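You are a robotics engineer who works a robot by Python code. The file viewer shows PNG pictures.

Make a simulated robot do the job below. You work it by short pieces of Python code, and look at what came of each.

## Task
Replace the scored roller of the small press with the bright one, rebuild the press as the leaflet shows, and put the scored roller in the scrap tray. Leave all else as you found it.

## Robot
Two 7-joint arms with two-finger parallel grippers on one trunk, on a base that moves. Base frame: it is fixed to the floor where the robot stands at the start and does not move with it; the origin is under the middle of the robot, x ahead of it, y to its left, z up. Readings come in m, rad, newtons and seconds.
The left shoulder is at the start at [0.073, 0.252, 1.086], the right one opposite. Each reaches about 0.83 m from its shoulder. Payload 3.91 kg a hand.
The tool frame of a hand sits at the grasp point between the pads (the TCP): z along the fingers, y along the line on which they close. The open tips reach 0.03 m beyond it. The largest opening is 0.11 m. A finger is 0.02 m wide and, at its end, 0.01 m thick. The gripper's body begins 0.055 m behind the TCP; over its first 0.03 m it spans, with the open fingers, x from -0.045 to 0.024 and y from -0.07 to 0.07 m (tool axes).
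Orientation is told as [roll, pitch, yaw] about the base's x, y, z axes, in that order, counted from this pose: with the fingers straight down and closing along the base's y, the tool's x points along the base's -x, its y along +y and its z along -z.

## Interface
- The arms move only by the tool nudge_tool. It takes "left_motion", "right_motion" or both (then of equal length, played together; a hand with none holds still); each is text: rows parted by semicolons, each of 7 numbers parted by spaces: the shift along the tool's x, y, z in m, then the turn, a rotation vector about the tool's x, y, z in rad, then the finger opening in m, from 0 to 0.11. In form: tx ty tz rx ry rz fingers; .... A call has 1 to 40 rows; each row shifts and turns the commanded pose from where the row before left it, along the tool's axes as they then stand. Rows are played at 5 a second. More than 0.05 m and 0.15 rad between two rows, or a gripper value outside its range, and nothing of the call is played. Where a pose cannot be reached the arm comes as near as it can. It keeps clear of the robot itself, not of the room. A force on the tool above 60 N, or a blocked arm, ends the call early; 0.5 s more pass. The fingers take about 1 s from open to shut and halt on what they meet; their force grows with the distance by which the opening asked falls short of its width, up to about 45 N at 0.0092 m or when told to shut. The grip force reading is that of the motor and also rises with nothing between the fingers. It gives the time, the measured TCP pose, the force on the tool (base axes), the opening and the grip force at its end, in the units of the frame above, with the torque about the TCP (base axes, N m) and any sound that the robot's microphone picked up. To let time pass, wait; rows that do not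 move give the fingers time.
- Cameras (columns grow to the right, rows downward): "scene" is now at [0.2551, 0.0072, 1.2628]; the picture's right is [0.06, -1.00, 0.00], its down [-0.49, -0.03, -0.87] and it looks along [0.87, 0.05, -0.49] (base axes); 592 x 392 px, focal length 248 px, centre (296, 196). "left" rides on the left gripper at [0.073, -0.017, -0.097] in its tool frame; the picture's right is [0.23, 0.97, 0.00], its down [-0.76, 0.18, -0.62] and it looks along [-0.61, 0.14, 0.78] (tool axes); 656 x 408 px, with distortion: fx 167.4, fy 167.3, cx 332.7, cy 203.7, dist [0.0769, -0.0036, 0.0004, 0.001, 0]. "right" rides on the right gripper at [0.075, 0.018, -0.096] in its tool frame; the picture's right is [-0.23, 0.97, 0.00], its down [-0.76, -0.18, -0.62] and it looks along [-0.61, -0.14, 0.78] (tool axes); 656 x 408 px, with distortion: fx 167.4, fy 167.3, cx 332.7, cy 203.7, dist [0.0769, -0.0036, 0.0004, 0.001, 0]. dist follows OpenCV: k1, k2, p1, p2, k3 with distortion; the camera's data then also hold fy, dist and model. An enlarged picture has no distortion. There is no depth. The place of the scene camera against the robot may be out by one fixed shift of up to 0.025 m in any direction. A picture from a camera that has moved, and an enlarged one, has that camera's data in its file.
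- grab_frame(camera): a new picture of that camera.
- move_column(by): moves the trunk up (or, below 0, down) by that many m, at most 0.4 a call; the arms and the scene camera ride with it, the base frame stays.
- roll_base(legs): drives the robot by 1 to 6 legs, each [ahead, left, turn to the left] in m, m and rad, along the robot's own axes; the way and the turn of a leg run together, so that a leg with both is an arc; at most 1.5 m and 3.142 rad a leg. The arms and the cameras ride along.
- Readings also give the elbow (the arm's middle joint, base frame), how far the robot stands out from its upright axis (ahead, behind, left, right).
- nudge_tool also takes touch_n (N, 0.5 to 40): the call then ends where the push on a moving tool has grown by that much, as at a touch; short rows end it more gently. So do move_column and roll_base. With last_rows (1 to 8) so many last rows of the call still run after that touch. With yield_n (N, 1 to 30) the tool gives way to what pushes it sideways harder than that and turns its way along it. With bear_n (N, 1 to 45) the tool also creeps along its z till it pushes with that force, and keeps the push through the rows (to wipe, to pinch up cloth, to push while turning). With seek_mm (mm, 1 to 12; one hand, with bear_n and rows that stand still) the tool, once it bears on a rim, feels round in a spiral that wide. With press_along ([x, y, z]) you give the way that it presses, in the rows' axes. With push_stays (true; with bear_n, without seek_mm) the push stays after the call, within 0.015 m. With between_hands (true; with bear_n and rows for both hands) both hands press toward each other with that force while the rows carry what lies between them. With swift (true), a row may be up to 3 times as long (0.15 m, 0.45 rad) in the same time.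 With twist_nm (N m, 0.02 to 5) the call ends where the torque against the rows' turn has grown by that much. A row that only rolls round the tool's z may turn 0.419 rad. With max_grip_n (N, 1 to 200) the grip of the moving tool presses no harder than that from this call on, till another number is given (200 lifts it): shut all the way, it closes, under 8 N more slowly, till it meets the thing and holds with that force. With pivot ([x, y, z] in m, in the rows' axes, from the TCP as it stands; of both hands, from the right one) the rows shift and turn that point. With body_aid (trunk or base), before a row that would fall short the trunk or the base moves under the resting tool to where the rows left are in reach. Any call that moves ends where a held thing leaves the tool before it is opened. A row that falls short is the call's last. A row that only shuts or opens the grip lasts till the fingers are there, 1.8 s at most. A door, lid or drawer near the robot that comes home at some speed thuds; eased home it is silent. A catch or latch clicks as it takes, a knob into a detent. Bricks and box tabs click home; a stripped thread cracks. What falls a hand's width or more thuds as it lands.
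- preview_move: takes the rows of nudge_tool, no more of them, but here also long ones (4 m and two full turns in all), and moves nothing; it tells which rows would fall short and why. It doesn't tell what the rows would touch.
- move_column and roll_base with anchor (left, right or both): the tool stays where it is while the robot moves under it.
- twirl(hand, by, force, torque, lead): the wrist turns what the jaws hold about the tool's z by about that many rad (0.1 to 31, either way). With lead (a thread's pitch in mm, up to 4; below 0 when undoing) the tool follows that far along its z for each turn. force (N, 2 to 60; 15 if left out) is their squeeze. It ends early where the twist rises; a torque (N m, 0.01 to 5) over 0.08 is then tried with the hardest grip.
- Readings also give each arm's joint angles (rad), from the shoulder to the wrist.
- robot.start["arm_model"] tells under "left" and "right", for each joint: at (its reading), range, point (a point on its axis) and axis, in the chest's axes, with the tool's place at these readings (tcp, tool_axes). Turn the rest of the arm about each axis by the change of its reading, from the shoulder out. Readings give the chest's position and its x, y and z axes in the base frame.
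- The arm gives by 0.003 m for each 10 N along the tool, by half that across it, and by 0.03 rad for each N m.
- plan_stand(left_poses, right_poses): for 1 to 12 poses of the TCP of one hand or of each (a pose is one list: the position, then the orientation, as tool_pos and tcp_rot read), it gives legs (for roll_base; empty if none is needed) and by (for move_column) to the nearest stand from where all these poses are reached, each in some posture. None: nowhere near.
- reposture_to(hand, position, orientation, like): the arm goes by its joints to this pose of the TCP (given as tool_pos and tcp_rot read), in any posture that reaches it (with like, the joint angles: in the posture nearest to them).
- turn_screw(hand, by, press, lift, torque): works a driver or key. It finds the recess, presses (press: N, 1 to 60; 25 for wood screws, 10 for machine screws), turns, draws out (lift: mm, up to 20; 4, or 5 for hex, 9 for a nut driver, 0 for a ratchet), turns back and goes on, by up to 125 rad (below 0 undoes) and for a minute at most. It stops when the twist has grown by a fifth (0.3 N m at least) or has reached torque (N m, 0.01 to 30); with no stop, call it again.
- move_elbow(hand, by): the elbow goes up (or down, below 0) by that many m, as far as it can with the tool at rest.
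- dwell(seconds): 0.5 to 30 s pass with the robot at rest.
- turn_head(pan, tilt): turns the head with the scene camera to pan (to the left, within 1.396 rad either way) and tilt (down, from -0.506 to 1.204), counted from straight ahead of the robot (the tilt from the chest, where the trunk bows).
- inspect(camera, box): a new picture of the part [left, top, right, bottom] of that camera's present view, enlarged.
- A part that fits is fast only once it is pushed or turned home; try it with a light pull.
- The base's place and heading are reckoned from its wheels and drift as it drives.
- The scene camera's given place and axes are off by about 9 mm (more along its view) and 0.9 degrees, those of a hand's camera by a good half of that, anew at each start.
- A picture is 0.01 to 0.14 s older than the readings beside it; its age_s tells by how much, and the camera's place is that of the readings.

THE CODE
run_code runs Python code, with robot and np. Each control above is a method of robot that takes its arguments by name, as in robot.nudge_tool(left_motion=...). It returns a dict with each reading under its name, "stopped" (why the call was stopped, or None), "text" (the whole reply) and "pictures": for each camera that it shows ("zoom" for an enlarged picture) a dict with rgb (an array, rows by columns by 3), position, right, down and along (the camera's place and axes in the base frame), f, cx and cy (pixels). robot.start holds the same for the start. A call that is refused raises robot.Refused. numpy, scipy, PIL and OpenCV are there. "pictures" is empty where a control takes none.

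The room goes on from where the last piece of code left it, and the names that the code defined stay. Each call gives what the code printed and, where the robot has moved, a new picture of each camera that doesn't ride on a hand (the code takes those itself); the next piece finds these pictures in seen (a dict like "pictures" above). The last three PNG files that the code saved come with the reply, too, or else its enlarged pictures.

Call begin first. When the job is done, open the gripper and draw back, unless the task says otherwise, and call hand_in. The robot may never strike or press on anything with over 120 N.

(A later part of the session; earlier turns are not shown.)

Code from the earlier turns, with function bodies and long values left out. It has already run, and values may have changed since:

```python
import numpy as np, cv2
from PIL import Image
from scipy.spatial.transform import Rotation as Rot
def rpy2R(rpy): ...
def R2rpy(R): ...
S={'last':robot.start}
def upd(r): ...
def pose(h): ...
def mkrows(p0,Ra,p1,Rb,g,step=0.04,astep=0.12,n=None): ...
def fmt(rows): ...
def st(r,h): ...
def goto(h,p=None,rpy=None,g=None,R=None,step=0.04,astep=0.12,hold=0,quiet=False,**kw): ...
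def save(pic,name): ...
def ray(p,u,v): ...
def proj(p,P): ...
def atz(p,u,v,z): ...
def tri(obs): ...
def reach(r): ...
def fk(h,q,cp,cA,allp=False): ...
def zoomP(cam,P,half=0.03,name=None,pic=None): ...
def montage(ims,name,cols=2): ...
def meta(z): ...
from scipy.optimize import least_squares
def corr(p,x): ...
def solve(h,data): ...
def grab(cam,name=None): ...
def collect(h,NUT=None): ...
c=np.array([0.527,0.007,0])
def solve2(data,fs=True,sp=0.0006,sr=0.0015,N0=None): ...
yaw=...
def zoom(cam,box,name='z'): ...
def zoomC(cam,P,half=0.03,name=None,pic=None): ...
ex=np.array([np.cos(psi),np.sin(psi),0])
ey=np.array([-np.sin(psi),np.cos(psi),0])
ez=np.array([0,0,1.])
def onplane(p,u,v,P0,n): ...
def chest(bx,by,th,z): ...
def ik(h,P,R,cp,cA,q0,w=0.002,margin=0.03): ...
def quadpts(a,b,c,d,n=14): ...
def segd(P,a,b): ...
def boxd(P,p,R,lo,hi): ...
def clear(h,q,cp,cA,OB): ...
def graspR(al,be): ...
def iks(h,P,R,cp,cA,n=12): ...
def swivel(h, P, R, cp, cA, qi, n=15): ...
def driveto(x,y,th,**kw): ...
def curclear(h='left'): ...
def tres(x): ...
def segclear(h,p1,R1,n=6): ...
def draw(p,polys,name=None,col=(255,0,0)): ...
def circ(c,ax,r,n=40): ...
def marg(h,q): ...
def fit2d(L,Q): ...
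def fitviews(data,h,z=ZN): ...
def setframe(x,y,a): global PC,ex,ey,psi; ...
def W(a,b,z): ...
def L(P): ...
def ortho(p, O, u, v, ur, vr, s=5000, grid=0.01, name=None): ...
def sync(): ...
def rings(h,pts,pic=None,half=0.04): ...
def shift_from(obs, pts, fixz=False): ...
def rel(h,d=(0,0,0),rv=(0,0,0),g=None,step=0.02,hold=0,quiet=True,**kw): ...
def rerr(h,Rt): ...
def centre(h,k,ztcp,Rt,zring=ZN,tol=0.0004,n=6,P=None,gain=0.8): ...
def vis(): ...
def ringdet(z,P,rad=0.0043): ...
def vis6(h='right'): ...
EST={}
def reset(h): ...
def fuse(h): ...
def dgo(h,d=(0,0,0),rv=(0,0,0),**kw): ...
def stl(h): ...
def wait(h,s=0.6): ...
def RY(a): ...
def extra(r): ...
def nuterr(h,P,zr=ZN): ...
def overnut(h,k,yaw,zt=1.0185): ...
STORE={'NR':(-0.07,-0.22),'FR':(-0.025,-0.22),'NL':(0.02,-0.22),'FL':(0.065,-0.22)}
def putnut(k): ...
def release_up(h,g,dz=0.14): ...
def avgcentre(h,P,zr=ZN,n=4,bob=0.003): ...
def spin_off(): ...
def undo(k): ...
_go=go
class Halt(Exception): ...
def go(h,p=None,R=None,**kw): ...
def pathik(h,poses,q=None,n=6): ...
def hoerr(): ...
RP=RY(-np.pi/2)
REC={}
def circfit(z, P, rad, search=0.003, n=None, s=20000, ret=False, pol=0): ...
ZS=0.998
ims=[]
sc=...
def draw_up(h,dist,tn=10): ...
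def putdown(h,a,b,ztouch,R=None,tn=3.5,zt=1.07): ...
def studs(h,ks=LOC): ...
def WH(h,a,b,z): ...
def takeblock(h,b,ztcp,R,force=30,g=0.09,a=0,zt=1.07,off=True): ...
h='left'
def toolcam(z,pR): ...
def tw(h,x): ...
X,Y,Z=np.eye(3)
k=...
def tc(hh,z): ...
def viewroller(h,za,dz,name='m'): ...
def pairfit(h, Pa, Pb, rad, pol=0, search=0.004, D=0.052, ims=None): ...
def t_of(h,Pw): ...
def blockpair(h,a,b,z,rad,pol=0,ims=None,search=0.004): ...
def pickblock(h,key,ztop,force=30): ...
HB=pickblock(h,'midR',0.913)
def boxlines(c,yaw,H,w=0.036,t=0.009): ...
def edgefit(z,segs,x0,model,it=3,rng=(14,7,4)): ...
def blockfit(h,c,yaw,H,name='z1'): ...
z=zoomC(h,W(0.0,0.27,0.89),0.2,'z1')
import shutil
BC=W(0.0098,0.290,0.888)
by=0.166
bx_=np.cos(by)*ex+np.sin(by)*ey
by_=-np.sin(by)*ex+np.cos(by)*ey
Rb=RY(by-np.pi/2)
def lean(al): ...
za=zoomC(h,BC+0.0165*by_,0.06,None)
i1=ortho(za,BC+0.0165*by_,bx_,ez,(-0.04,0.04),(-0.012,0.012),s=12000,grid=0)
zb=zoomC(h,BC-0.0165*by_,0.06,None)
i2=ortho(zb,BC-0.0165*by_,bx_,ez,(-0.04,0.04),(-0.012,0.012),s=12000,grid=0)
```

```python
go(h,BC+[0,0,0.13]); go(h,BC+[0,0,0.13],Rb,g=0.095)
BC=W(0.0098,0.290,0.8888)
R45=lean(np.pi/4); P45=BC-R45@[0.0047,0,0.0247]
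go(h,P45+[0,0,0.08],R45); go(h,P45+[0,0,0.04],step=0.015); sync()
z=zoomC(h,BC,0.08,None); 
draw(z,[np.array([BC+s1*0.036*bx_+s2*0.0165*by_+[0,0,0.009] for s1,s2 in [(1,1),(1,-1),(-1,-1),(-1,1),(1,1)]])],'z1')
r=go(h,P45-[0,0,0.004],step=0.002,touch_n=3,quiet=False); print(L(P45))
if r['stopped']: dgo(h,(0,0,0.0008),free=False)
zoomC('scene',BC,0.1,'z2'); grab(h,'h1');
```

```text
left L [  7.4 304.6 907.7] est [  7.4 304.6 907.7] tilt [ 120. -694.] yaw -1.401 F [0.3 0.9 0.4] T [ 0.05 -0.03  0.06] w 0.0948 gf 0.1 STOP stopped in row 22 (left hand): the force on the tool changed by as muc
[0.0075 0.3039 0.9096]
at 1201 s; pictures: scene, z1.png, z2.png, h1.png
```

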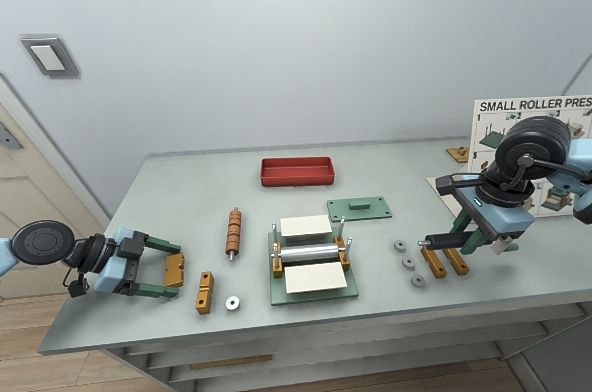

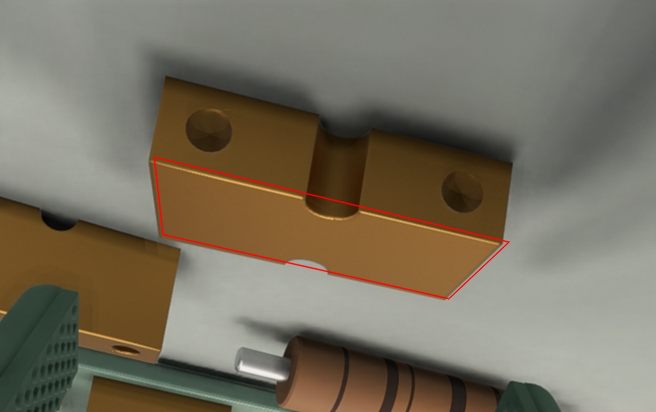

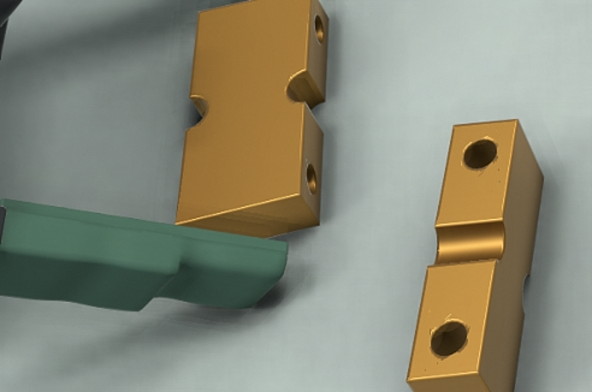

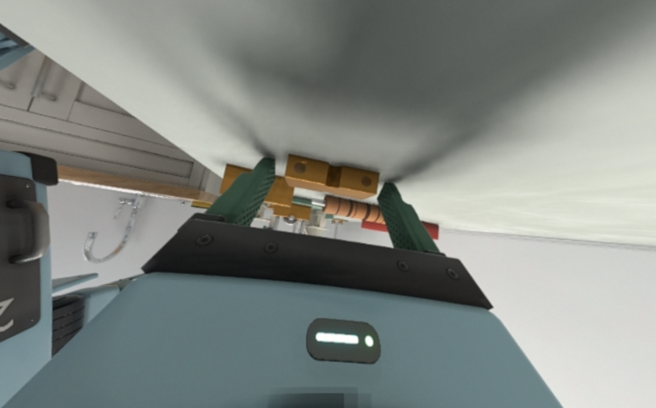

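```python
go(h,g=0.0,max_grip_n=45,hold=3,free=False); r=wait(h); print([l for l in r['text'].split('\n') if 'allow' in l],r['left_joint angles'])
r=dgo(h,(0,0,0.046),step=0.005,quiet=False); print([l for l in r['text'].split('\n') if 'allow' in l])
for sg in (1,-1):
    print(sg); pathik(h,[(EST[h][0],R45@Rot.from_euler('z',sg*np.pi/2).as_matrix()),(EST[h][0],R45@Rot.from_euler('z',sg*np.pi*0.999).as_matrix())])
```

```text
left L [  7.3 304.2 909.8] est [  7.4 304.6 908.5] tilt [ 118. -695.] yaw -1.401 F [-0.8 -0.3  0.2] T [ 0.04 -0.07 -0.03] w 0.0716 gf 44.9 
[] [1.307, 1.117, -1.426, 1.827, 1.908, -0.735, -0.993]
left L [  7.6 303.8 952.8] est [  7.5 304.2 953.6] tilt [ 116. -697.] yaw -1.399 F [-0.  -0.2 -3. ] T [0.06 0.01 0.  ] w 0.0716 gf 44.9 
["left joints allow a turn about the tool's z of: [2.094, -4.014]"]
1
left [ 1.27  1.15 -1.26  1.9   1.87 -0.85 -2.47] err 0.0 marg 0.54 elb [-0.25  0.63  1.14]
left [ 2.19  0.95 -2.54  2.1   1.06 -0.09 -2.97] err 0.0748 marg 0.03 elb [-0.19  0.59  1.27]
-1
left [ 1.49  1.16 -1.53  1.9   1.96 -0.76  0.63] err 0.0 marg 0.62 elb [-0.24  0.63  1.17]
left [ 1.63  1.16 -1.7   1.9   2.03 -0.7   2.16] err 0.0 marg 0.62 elb [-0.24  0.63  1.18]
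at 1205 s; pictures: scene
```

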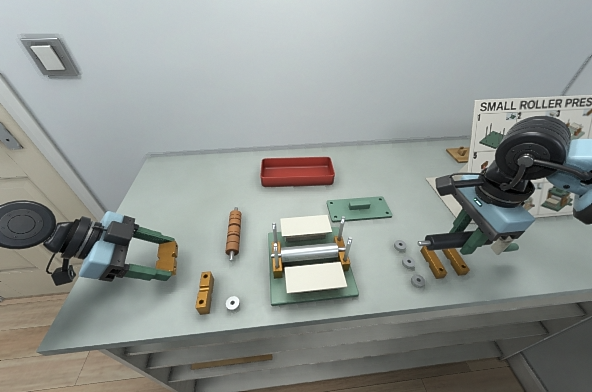

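```python
for k in (1,2):
    go(h,R=R45@Rot.from_euler('z',-k*np.pi/2).as_matrix(),astep=0.1,quiet=False)
dgo(h,rv=(0,0,-by),astep=0.06)
go(h,W(0.0,0.32,0.925),step=0.006)
r=dgo(h,(0,0,-0.02),step=0.001,touch_n=4.5); wait(h)
zoomC('scene',W(0,0.3,0.9),0.12,'z2'); grab(h,'h1');
```

```text
left L [  8.3 304.3 953.7] est [  7.8 304.3 953.7] tilt [ 114. -700.] yaw 0.164 F [-0.1  0.4 -3.1] T [0.05 0.01 0.01] w 0.0716 gf 44.7 
left L [  8.7 304.9 955.4] est [  8.  304.4 954.1] tilt [ 118. -693.] yaw 1.736 F [ 0.6  0.2 -3.1] T [0.07 0.01 0.01] w 0.0716 gf 45.4 
left L [ -0.3 319.6 912.1] est [ -0.3 319.6 912.1] tilt [  -4. -706.] yaw 1.567 F [ 0.7 -0.6 -2.3] T [0.05 0.06 0.01] w 0.0716 gf 44.8 STOP stopped in row 19 (left hand): the force on the tool changed by as muc
left L [  0.1 319.2 912.2] est [ -0.3 319.6 912.1] tilt [  -3. -704.] yaw 1.563 F [-0.3 -0.3 -2. ] T [ 0.03  0.03 -0.02] w 0.0716 gf 44.9
at 1220 s; pictures: scene, z2.png, h1.png
```

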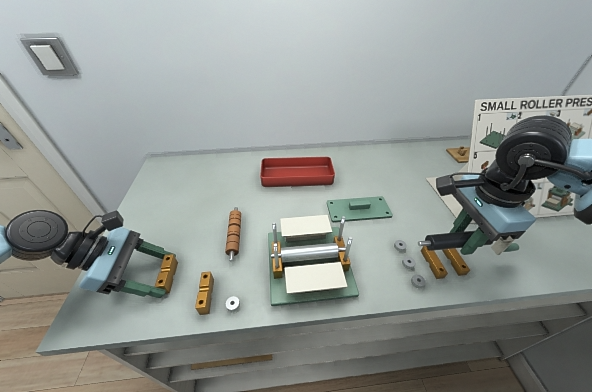

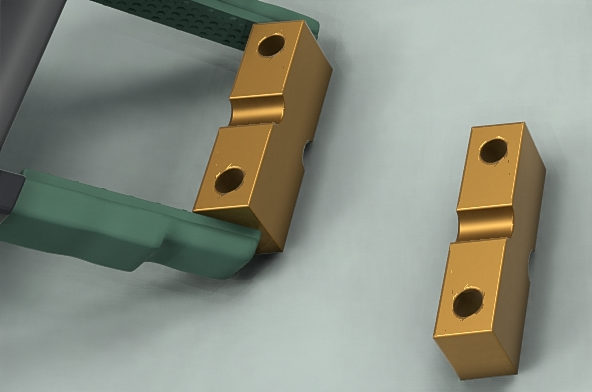

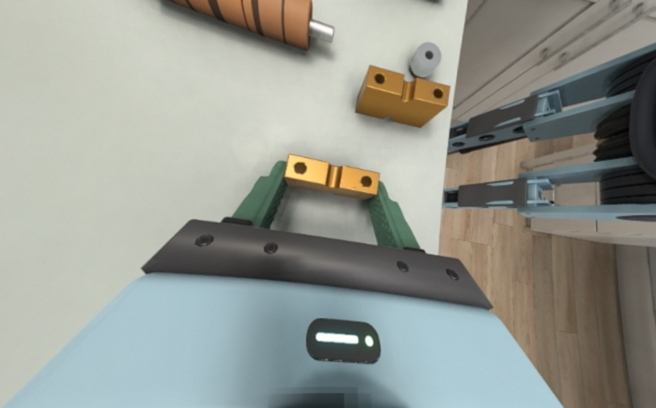

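```python
dgo(h,(0,0,-0.0008),free=False)
go(h,g=0.077,hold=3,free=False); go(h,g=0.095,hold=3,free=False)
dgo(h,(0,0.01,0.03),step=0.008); dgo(h,(0,0,0.09))
Rl=Rot.from_rotvec(-ex*np.pi/4).as_matrix()@RP
go(h,R=Rl@Rot.from_euler('z',-np.pi/2).as_matrix()); go(h,R=Rl); go(h,R=RP)
STORE['midR']=(0.0,0.2987)
def pickblock(h,key,ztop,H,over=0.012,force=45):
    a,b=STORE[key]
    go(h,W(a,b,1.03),RP,g=0.09); go(h,W(a,b,0.98)); go(h,W(a,b,ztop+0.04),step=0.015); sync()
    ims=[]; c,yaw,sc,k=blockpair(h,a,b,ztop,0.0047,ims=ims); print('on table',(c*1000).round(1),round(yaw,3),sc,round(k,3))
    if abs(k-1)>0.025 or abs(yaw)>0.05: montage(ims,'fail'); raise Halt('fit')
    R=pose(h)[1]; d=R@c
    dgo(h,(d@ex,d@ey,0),rv=(0,0,-yaw),free=False)
    r=dgo(h,(0,0,d[2]+over),step=0.004,touch_n=4,free=False)
    if r['stopped']: raise Halt('touch')
    go(h,g=0.0,max_grip_n=force,hold=3,free=False); wait(h)
    dgo(h,(0,0,0.012),step=0.004); sync()
    montage(ims,'m',2)
    return blockfit(h,np.array([0,0,over]),0,H)
HB=pickblock(h,'midR',0.913,0.033)
```

```text
on table [ 3.   0.9 41.4] 0.007 [4.0, 6.1] 1.016
left L [  0.7 301.  923.2] est [  0.7 301.1 923.4] tilt [-1. -4.] yaw -1.577 F [-0.5 -0.1  0.7] T [ 0.03 -0.1  -0.01] w 0.0711 gf 45.1 
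block [-0.43 -0.45 10.44] -0.0021 res 0.39
at 1243 s; pictures: scene, m.png, z1.png
```

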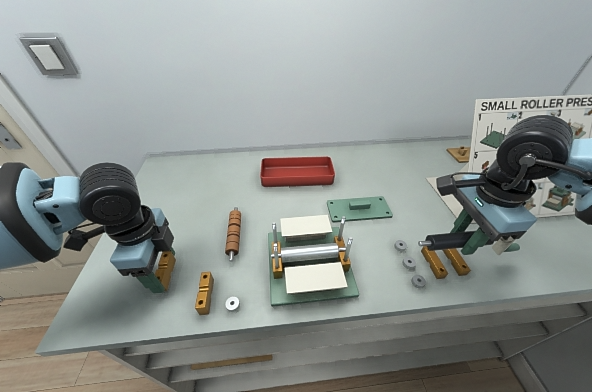

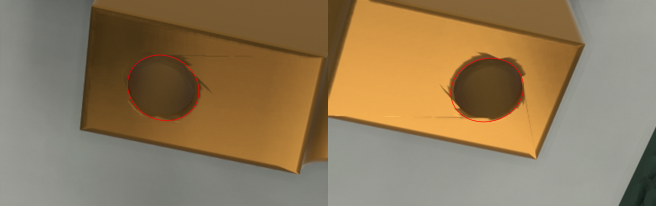

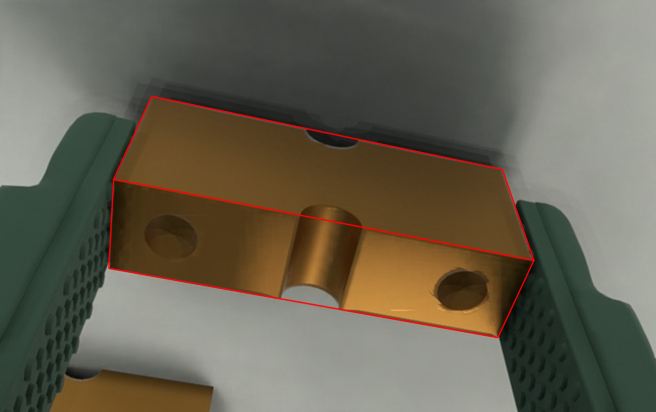

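```python
go(h,W(0.04,0.30,0.95),step=0.008); go(h,W(0.04,0.28,1.065),step=0.008)
go(h,WH(h,0,-0.07,1.072),step=0.015); sync()
HB=blockfit(h,HB[0],HB[1],0.033)
ims=[]; c,yaw,sc,k=blockpair(h,0,-0.07,ZS,0.003,ims=ims); print('studs',(c*1000).round(1),round(yaw,4),sc,round(k,3)); montage(ims,'m'); stl(h)
```

```text
block [-0.64 -0.45 10.63] -0.0026 res 0.24
studs [ 1.7 -1.6 73.2] -0.011 [7.0, 6.1] 0.995
left L [   1.2  -71.8 1072.1] est [   0.7  -70.9 1072.1] tilt [-0. -5.] yaw -1.578 F [-0.4  0.4 -3.7] T [0.01 0.04 0.01] w 0.0711 gf 45.0
at 1253 s; pictures: scene, z1.png, m.png
```

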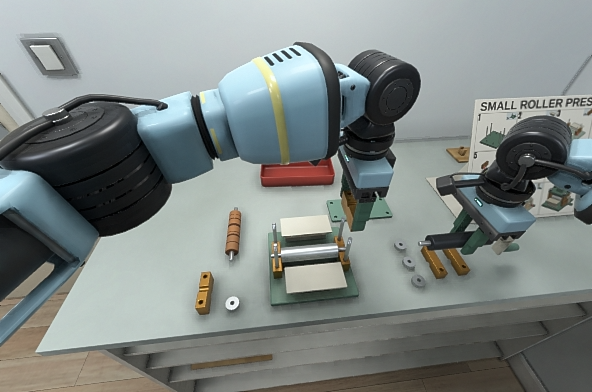

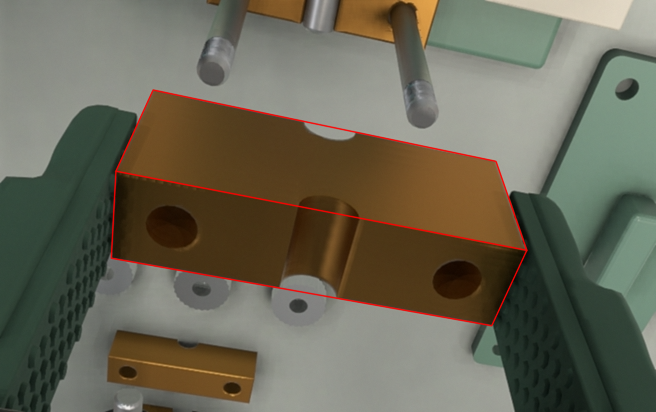

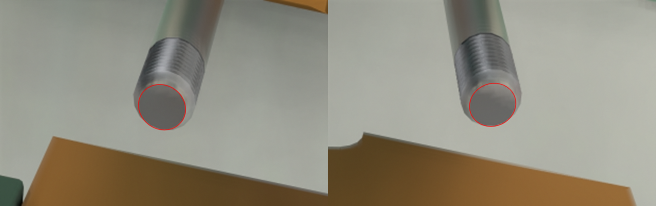

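```python
def align(h,b,HB,H,n=3,tol=0.0004,bias=(0,0),ims=None):
    for i in range(n):
        c,yaw,sc,k=blockpair(h,0,b,ZS,0.003,ims=ims); R=pose(h)[1]; d=R@(c-HB[0]-[0,0,H]); e=np.array([d@ex+bias[0],d@ey+bias[1]]); dy=yaw-HB[1]
        print('err',(e*1000).round(2),'gap',round(-d[2]*1000,1),'yaw',round(dy,4),sc,round(k,3))
        if abs(k-1)>0.02 or abs(dy)>0.04 or np.abs(e).max()>0.005: raise Halt('fit')
        if np.linalg.norm(e)<tol and abs(dy)<0.006: break
        dgo(h,(e[0],e[1],0),rv=(0,0,-dy),free=False); sync()
    return -d[2]
def thread_on(h,gap,depth,tn=5):
    dgo(h,(0,0,-(gap-0.004)),step=0.004,free=False)
    r=dgo(h,(0,0,-0.012),step=0.001,touch_n=tn,quiet=False,free=False)
    return r
gap=align(h,-0.07,HB,0.033)
r=thread_on(h,gap,0)
zoomC('scene',W(0,-0.07,0.99),0.07,'z2');
```

```text
err [-1.09  2.16] gap 29.6 yaw -0.0084 [6.8, 6.1] 0.995
err [-0.64 -0.18] gap 29.4 yaw 0.0025 [6.9, 7.1] 0.998
err [ 0.44 -0.79] gap 29.1 yaw 0.0015 [7.1, 6.7] 1.001
left L [   0.3  -69.2 1034. ] est [  -0.6  -69.8 1034.9] tilt [-2. -2.] yaw -1.571 F [-0.4  1.3 -3. ] T [ 0.01  0.07 -0.03] w 0.0711 gf 45.0
at 1261 s; pictures: scene, z2.png
```

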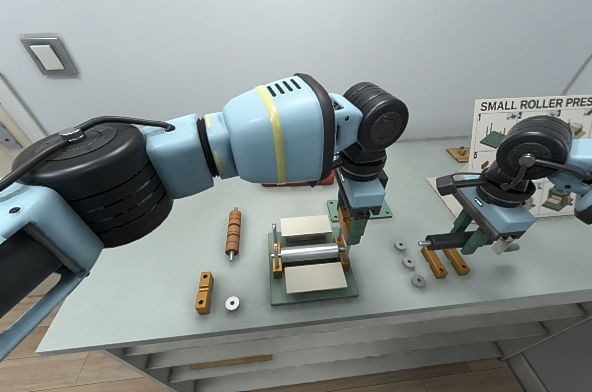

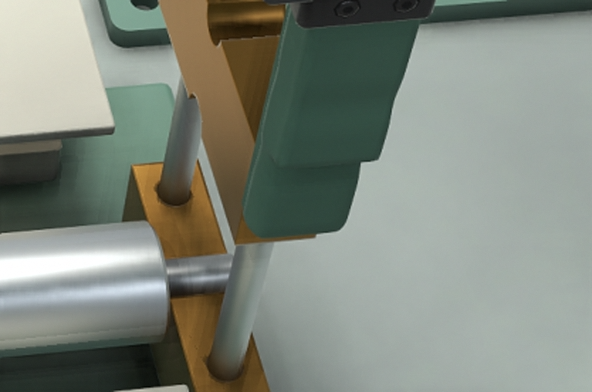

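```python
def Fl(h): F=np.array(S['last'][h+'_ft_force']); return np.array([F@ex,F@ey,F[2]])
def slide_down(h,zseat,tn=7):
    for i in range(20):
        z=EST[h][0][2]
        if z<zseat+0.0065: break
        F=Fl(h); c=np.where(np.abs(F[:2])>1.2,F[:2]*0.0002,0)
        r=dgo(h,(c[0],c[1],-min(0.010,z-zseat-0.005)),step=0.002,touch_n=tn,hold=2,quiet=False,free=False)
        if r['stopped']: return r
    r=dgo(h,(0,0,-0.011),step=0.001,touch_n=tn,free=False); wait(h); return r
r=slide_down(h,0.9676)
zoomC('scene',W(0,-0.07,0.95),0.08,'z2'); zoomC(h,W(0,-0.065,0.94),0.07,'z1');
```

```text
left L [   2.4  -70.1 1030. ] est [   2.4  -70.1 1030. ] tilt [ 0. -2.] yaw -1.57 F [-0.7  1.6 -2.9] T [ 0.03  0.03 -0.01] w 0.0711 gf 45.0 STOP stopped in row 6 (left hand): the force on the tool changed by as much
at 1262 s; pictures: scene, z2.png, z1.png
```

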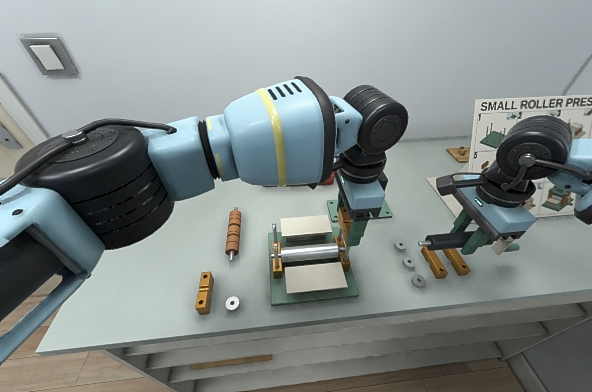

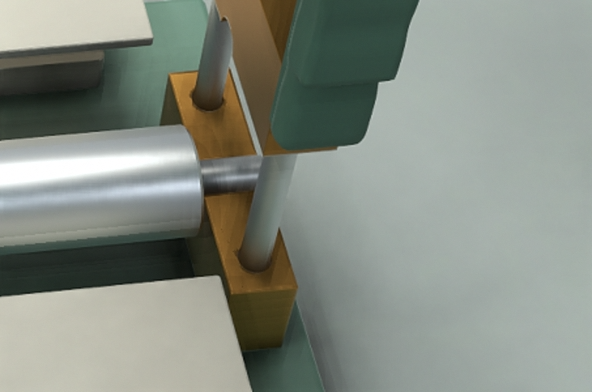

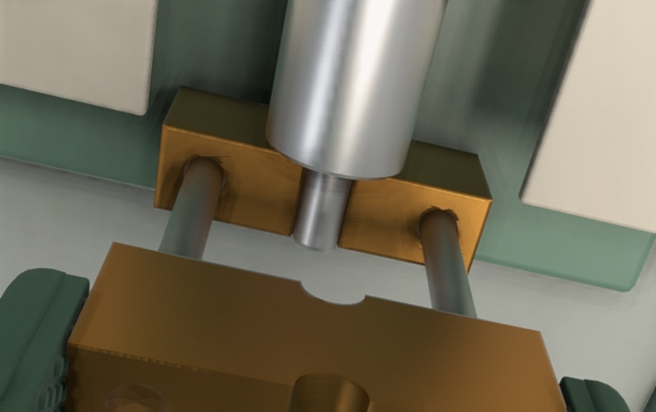

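```python
dgo(h,(-0.0002,0.0008,0.001),free=False); wait(h)
r=slide_down(h,0.9676)
zoomC('scene',W(0,-0.07,0.95),0.08,'z2'); zoomC(h,W(0,-0.065,0.94),0.07,'z1');
```

```text
left L [   0.4  -70.  1031.3] est [   2.2  -69.3 1031. ] tilt [-2. -2.] yaw -1.57 F [ 0.5  0.2 -3.1] T [0.   0.01 0.01] w 0.0711 gf 45.1 
left L [   0.1  -69.8 1030.5] est [   0.1  -69.8 1030.5] tilt [-0. -5.] yaw -1.571 F [-0.8 -2.4 -2.1] T [-0.07 -0.02  0.01] w 0.0711 gf 44.7 STOP stopped in row 4 (left hand): the force on the tool changed by as much
at 1265 s; pictures: scene, z2.png, z1.png
```

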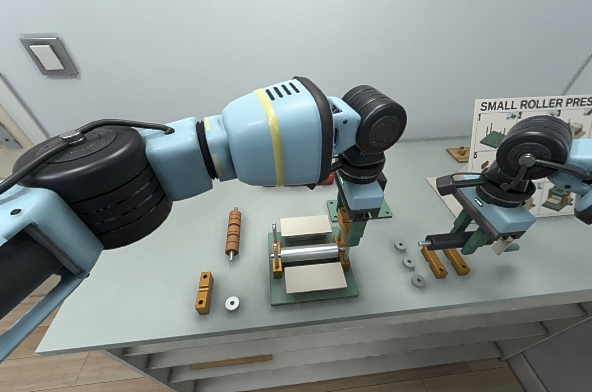

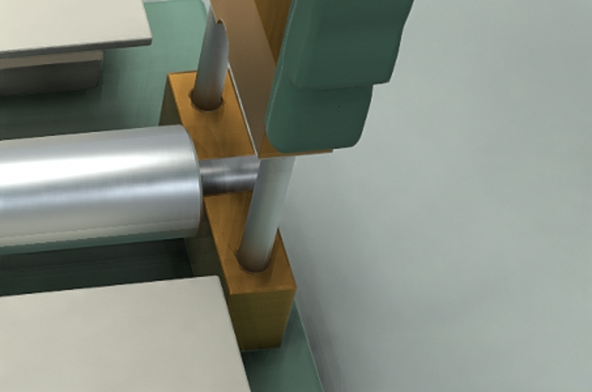

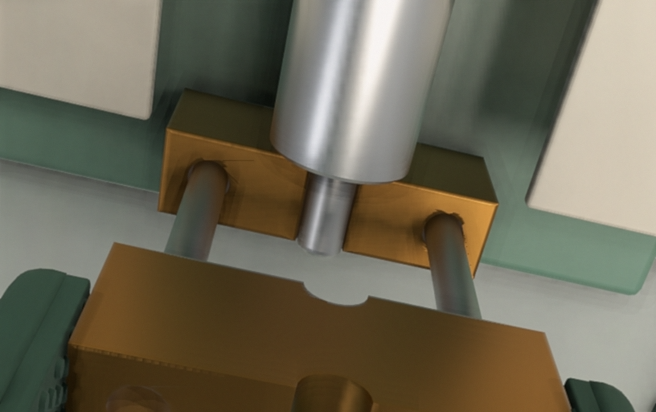

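```python
dgo(h,(0,0,0.002),free=False); dgo(h,(-0.0002,-0.0008,0),free=False); wait(h)
z=zoomC(h,W(0,-0.065,0.94),0.07,'z1')
r=slide_down(h,0.9676)
zoomC('scene',W(0,-0.07,0.95),0.08,'z2'); zoomC(h,W(0,-0.065,0.94),0.07,'z3');
```

```text
left L [   0.5  -69.4 1031.9] est [  -0.1  -70.6 1032.5] tilt [ 0. -2.] yaw -1.57 F [ 0.7  1.  -2.6] T [ 0.04 -0.03 -0.02] w 0.0711 gf 44.6 
left L [   0.3  -69.  1029.9] est [   0.3  -69.  1029.9] tilt [-2. -2.] yaw -1.57 F [-0.2  1.  -3.5] T [0.02 0.04 0.02] w 0.0711 gf 44.8 STOP stopped in row 4 (left hand): the force on the tool changed by as much
at 1268 s; pictures: scene, z1.png, z2.png, z3.png
```

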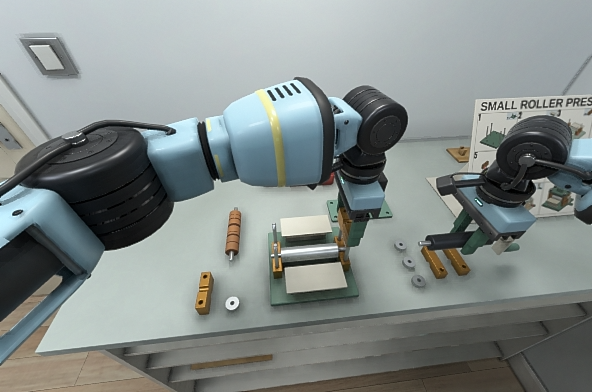

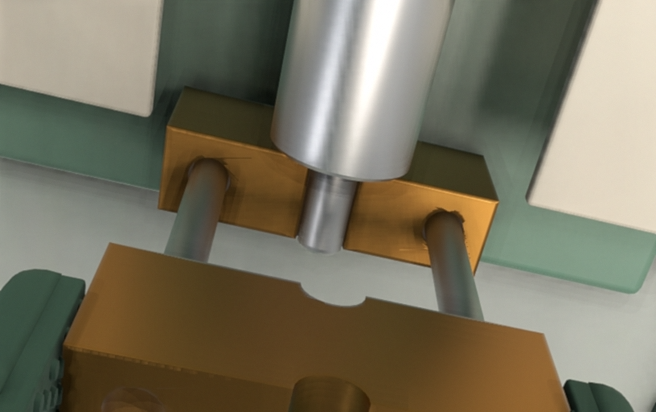

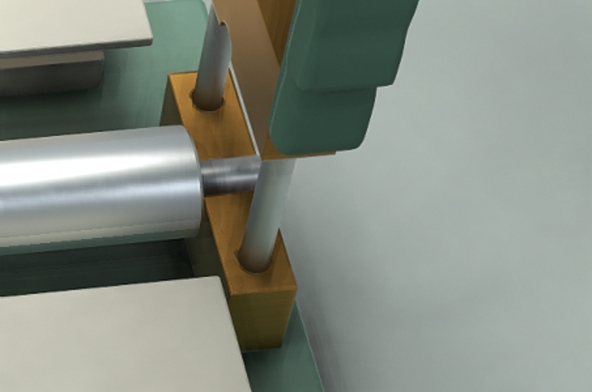

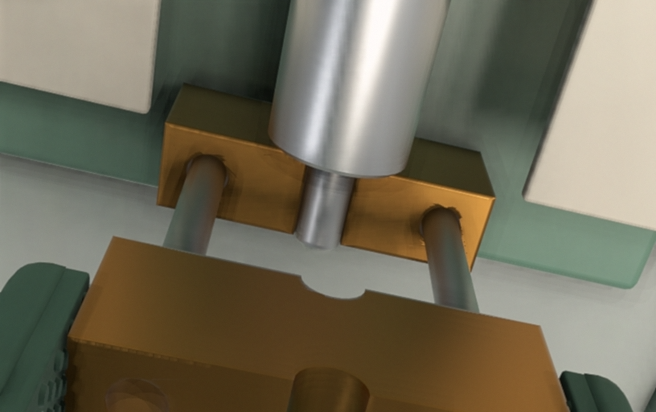

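```python
r=_go(h,hold=4,bear_n=8,seek_mm=2,free=False); extra(r); stl(h)
zoomC('scene',W(0,-0.07,0.95),0.08,'z2'); zoomC(h,W(0,-0.065,0.94),0.07,'z3');
```

```text
>> ['the left tool went since the first touch: [0.0003, -0.0006, 0.0]']
left L [  0.  -70.8 971. ] est [  0.  -70.8 971. ] tilt [-0.  4.] yaw -1.554 F [-0.3  3.5 -1.3] T [ 0.05 -0.01 -0.15] w 0.0711 gf 44.6 STOP stopped in row 5 (left hand): it sank and bears again, or is held from
['the left tool went since the first touch: [0.0003, -0.0006, 0.0]', 'stopped in row 5 (left hand): it sank and bears again, or is held from two sides; the commanded pose is now the measured one']
left L [  0.  -70.8 971. ] est [  0.  -70.8 971. ] tilt [-0.  4.] yaw -1.554 F [-0.3  3.5 -1.3] T [ 0.05 -0.01 -0.15] w 0.0711 gf 44.6 STOP stopped in row 5 (left hand): it sank and bears again, or is held from
at 1285 s; pictures: scene, z2.png, z3.png
```

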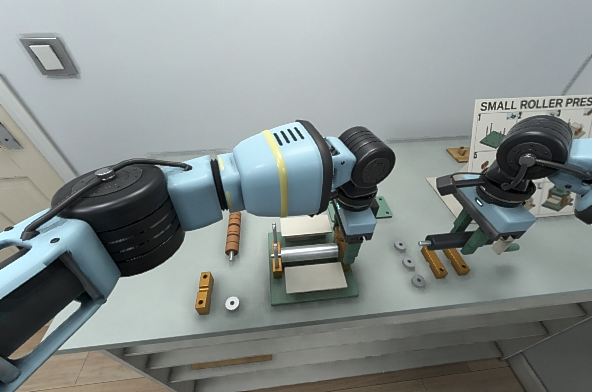

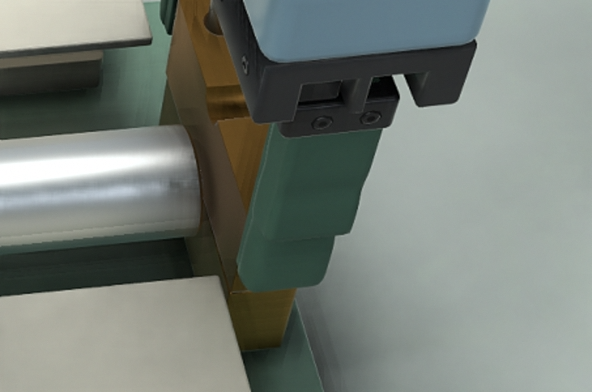

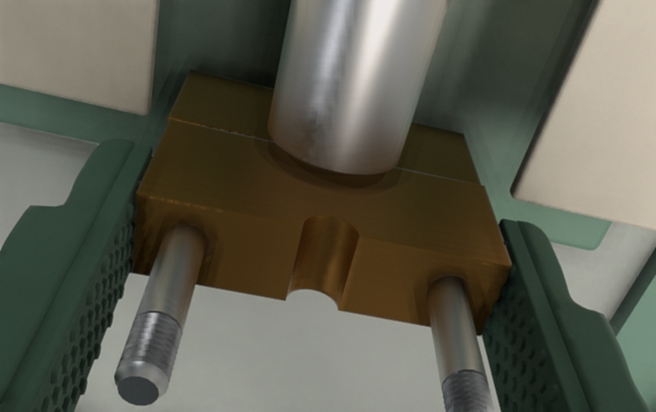

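```python
go(h,g=0.078,hold=3,free=False); go(h,g=0.09,hold=2,free=False); wait(h)
dgo(h,(0,0,0.03),step=0.006,touch_n=5); go(h,WH(h,0,-0.07,1.04),RP); sync()
c,yaw,sc,k=blockpair(h,0,-0.07,ZS,0.003); print('studs',(c*1000).round(1),round(yaw,4),sc,round(k,3))
cb,yb=blockfit(h,c+[0,0,0.041],yaw,0.033); print('top below studs',((cb-c)*1000).round(1))
zoomC('scene',W(0,-0.07,0.95),0.08,'z2');
```

```text
left L [  1.2 -72.3 970. ] est [  0.  -70.8 971. ] tilt [-0.  5.] yaw -1.552 F [ 0.2  0.2 -0.6] T [0.05 0.   0.01] w 0.0904 gf 0.1 
studs [ 0.1 -0.9 42.7] 0.002 [7.2, 6.6] 1.001
block [ 0.3  -0.38 83.34] -0.0097 res 0.41
top below studs [ 0.2  0.5 40.6]
at 1291 s; pictures: scene, z1.png, z2.png
```

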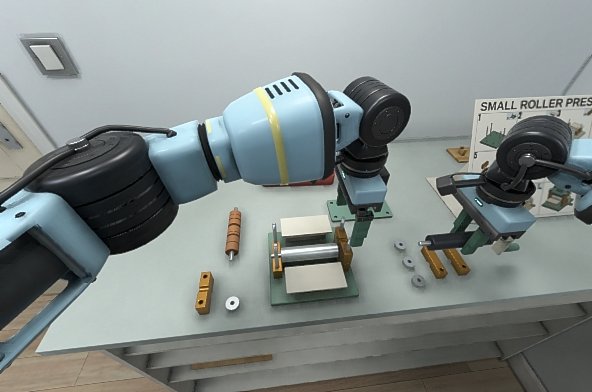

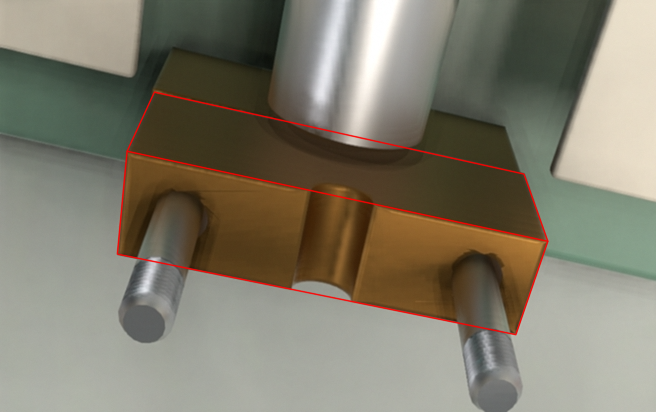

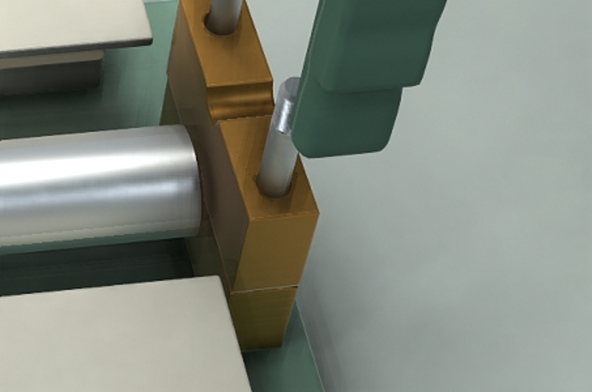

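```python
go(h,W(0,-0.07,1.07)); go(h,W(-0.05,0.215,1.07))
HB=pickblock(h,'midL',0.913,0.033)
go(h,W(-0.02,0.21,0.945),step=0.008); go(h,W(0.0,0.16,1.068),step=0.008); go(h,WH(h,0,0.07,1.072),step=0.012); sync()
HB=blockfit(h,HB[0],HB[1],0.033); ims=[]
gap=align(h,0.07,HB,0.033,ims=ims); montage(ims[-2:],'m')
r=thread_on(h,gap,0)
```

```text
on table [-1.3  0.5 39.5] 0.005 [3.3, 5.8] 1.015
left L [-50.4 213.8 925.3] est [-50.1 213.5 924.9] tilt [ 1. -2.] yaw -1.575 F [-0.4  0.1  1.2] T [0.   0.11 0.01] w 0.0712 gf 44.8 
block [ 1.36 -0.62 12.7 ] -0.0035 res 0.32
block [ 1.16 -0.49 12.94] -0.0043 res 0.45
err [-1.48 -0.55] gap 26.4 yaw -0.0178 [3.2, 4.0] 0.984
err [-0.1  -0.68] gap 27.5 yaw 0.0133 [4.7, 4.3] 0.999
err [ 0.22 -0.39] gap 28.3 yaw 0.0043 [4.4, 4.7] 1.001
left L [  -0.1   68.8 1036. ] est [  -0.6   67.9 1036. ] tilt [ 3. -2.] yaw -1.576 F [-0.1 -1.4 -3.2] T [-0.04  0.02  0.05] w 0.0712 gf 44.8
at 1318 s; pictures: scene, z1.png, m.png
```

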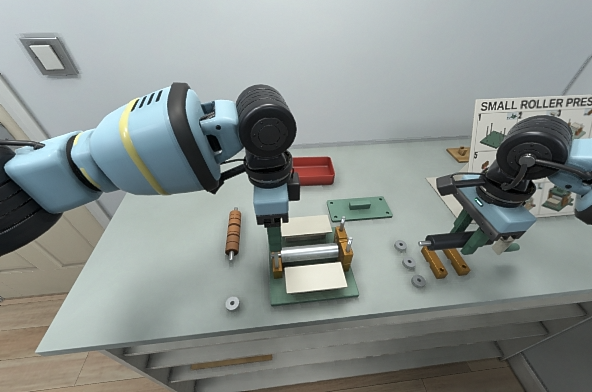

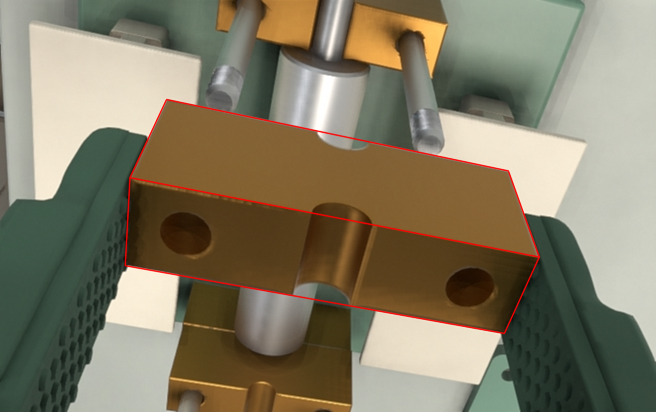

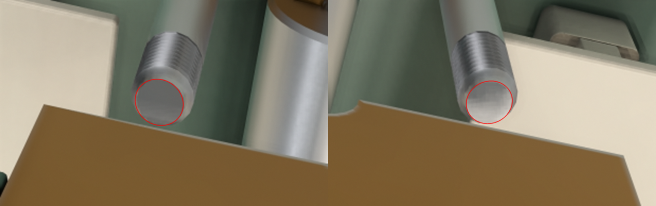

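```python
r=_go(h,hold=4,bear_n=8,seek_mm=2,free=False); stl(h)
zoomC('scene',W(0,0.07,0.95),0.08,'z2'); zoomC(h,W(0,0.075,0.94),0.07,'z3');
```

```text
>> ['the left tool went since the first touch: [-0.0005, -0.0001, 0.0001]']
left L [ -0.6  69.2 970.6] est [ -0.6  69.2 970.6] tilt [ 1. -4.] yaw -1.576 F [ 2.6 -3.9 -1.4] T [-0.06 -0.02  0.08] w 0.0712 gf 45.1 STOP stopped in row 5 (left hand): it sank and bears again, or is held from
left L [ -0.6  69.2 970.6] est [ -0.6  69.2 970.6] tilt [ 1. -4.] yaw -1.576 F [ 2.6 -3.9 -1.4] T [-0.06 -0.02  0.08] w 0.0712 gf 45.1 STOP stopped in row 5 (left hand): it sank and bears again, or is held from
at 1338 s; pictures: scene, z2.png, z3.png
```

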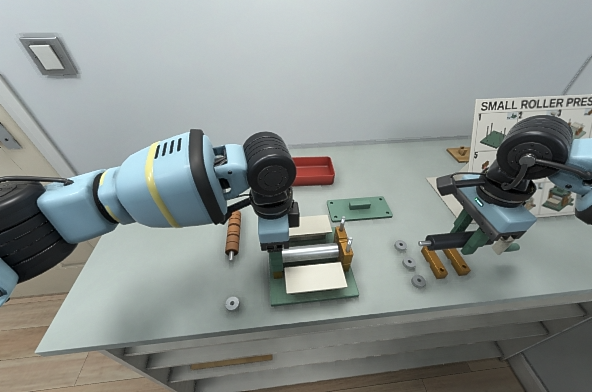

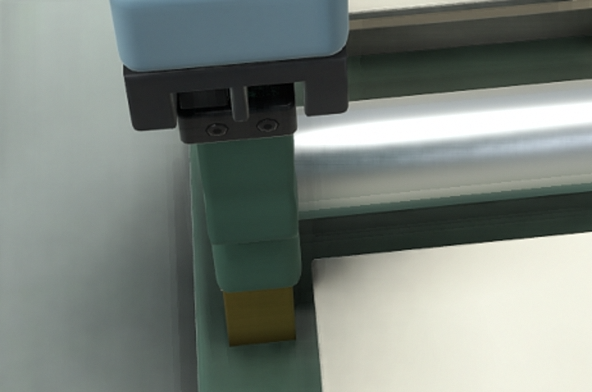

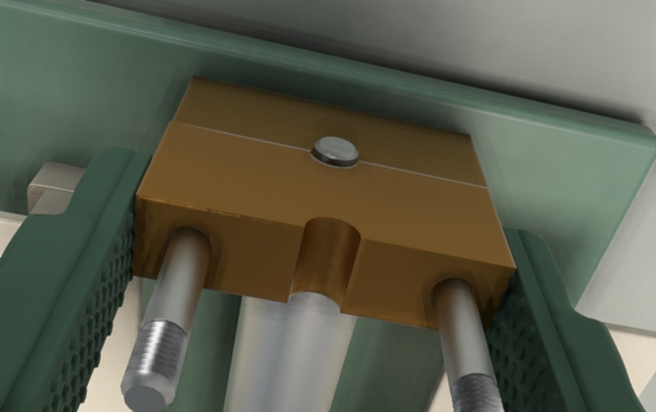

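```python
go(h,g=0.078,hold=3,free=False); go(h,g=0.09,hold=2,free=False); wait(h)
dgo(h,(0,0,0.03),step=0.006,touch_n=5); go(h,WH(h,0,0.07,1.04),RP); sync()
c,yaw,sc,k=blockpair(h,0,0.07,ZS,0.003); print('studs',(c*1000).round(1),round(yaw,4),sc,round(k,3))
cb,yb=blockfit(h,c+[0,0,0.041],yaw,0.033); print('top below studs',((cb-c)*1000).round(1))
go(h,W(0,0.07,1.09)); go(h,W(-0.03,0.33,1.09),RY(0))
h='right'
go(h,W(-0.04,-0.29,1.05),step=0.008); go(h,WH(h,0,-0.008,1.05),step=0.012)
for zz in (1.03,1.01,0.997): go(h,WH(h,0,-0.008,zz),step=0.006)
sync(); stl(h)
zz=tc(h,zoomC(h,tw(h,[0.07,0,0.02]),0.075,None)); dz=pose(h)[0][2]-0.957
ref=tc(h,REC['upper_img'])
montage([ortho(ref,[0,0,0.017],Y,X,(-0.04,0.04),(0.05,0.095),s=8000,grid=0.005),ortho(zz,[0,0,0.017],Y,X,(-0.04,0.04),(0.05,0.095),s=8000,grid=0.005),ortho(ref,[0,0,0.017],Y,X,(-0.04,0.04),(0.05,0.095),s=8000,grid=0.005),ortho(zz,[0,0,dz],Y,X,(-0.04,0.04),(0.05,0.095),s=8000,grid=0.005)],'m')
zoomC('scene',W(0,-0.03,0.96),0.14,'z2');
```

```text
left L [ -0.2  67.6 970.3] est [ -0.6  69.2 970.6] tilt [-1. -3.] yaw -1.581 F [-0.  -0.1 -0.1] T [ 0.   -0.04 -0.04] w 0.0904 gf 0.0 
studs [-0.3 -0.4 43.8] -0.0039 [4.6, 5.9] 1.002
block [ 0.01 -0.91 84.78] 0.0056 res 0.44
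top below studs [ 0.3 -0.5 41. ]
right L [ -0.9  -7.9 996.4] est [  0.   -7.8 996.9] tilt [-3. -1.] yaw -1.569 F [-0.5 -0.5 -8. ] T [ 0.01 -0.01 -0.01] w 0.0291 gf 45.4
at 1359 s; pictures: scene, z1.png, m.png, z2.png
```

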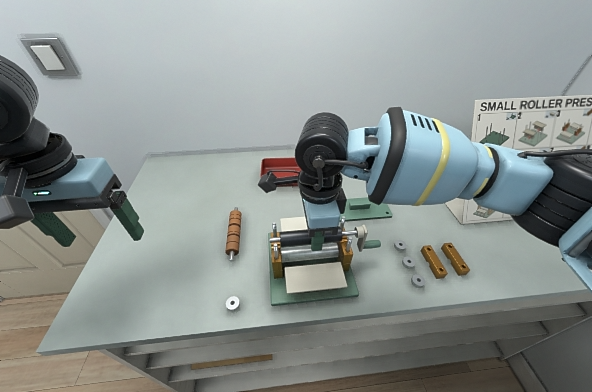

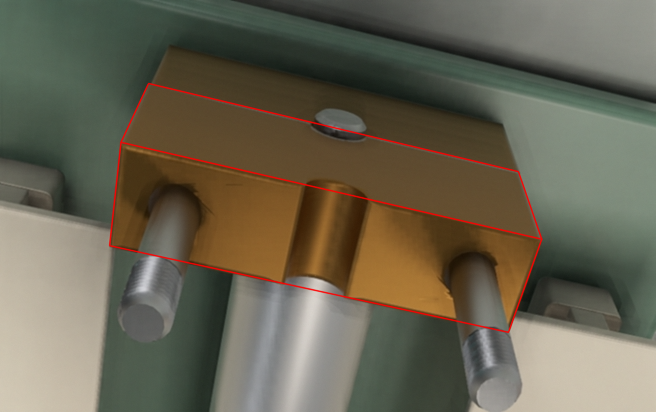

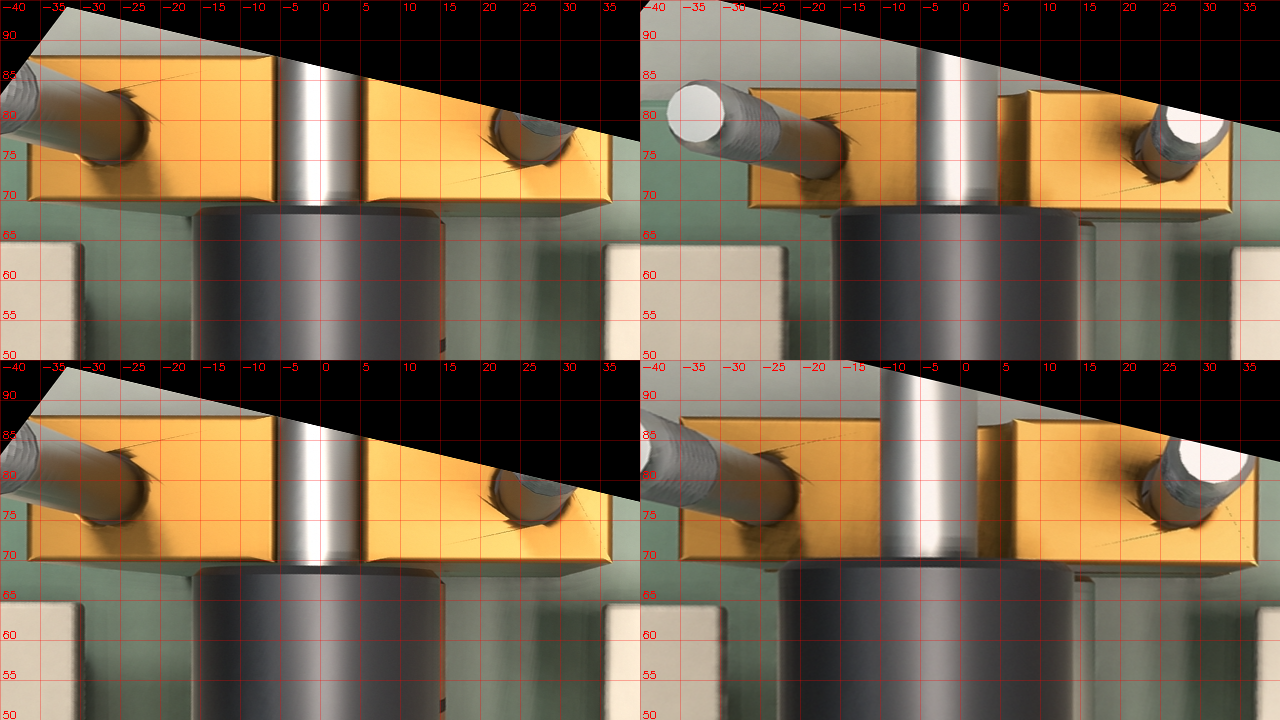

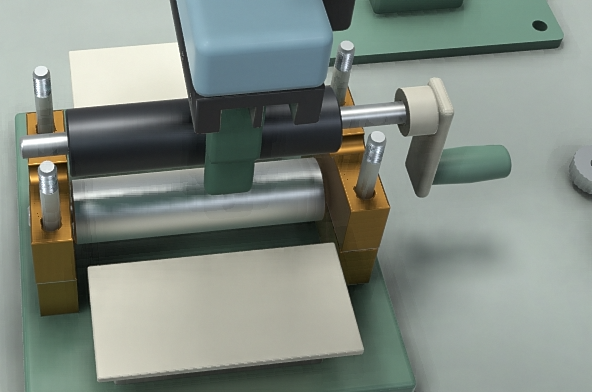

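```python
dgo(h,(0.0012,-0.0004,-0.004),step=0.002,free=False)
r=dgo(h,(0,0,-0.011),step=0.001,touch_n=3.5,quiet=False,free=False); sync()
def vr(name):
    zz=tc(h,zoomC(h,tw(h,[0.07,0,0.02]),0.075,None)); dz=pose(h)[0][2]-0.957
    montage([ortho(zz,[0,0,0.017],Y,X,(-0.04,0.04),(0.05,0.095),s=8000,grid=0.005),ortho(zz,[0,0,dz],Y,X,(-0.04,0.04),(0.05,0.095),s=8000,grid=0.005)],name)
vr('m1')
if not r['stopped']:
    r=dgo(h,(0,0,-0.014),step=0.001,touch_n=7,quiet=False,free=False); wait(h); vr('m2')
zoomC('scene',W(0,-0.03,0.96),0.14,'z2');
```

```text
right L [  0.6  -7.8 981.8] est [  1.2  -8.2 981.9] tilt [-3. -1.] yaw -1.569 F [ 0.5  0.  -6.1] T [-0.07  0.02 -0.01] w 0.0291 gf 44.7 
right L [ -0.1  -8.8 973. ] est [ -0.1  -8.8 973. ] tilt [-3.  1.] yaw -1.569 F [-1.2  0.1 -5.8] T [0.06 0.01 0.04] w 0.0291 gf 45.2 STOP stopped in row 13 (right hand): the force on the tool changed by as mu
right L [ -0.1  -8.8 973. ] est [ -0.1  -8.8 973. ] tilt [-3.  1.] yaw -1.569 F [-1.2 -0.2 -5.5] T [0.04 0.   0.03] w 0.0291 gf 45.1
at 1367 s; pictures: scene, m1.png, m2.png, z2.png
```

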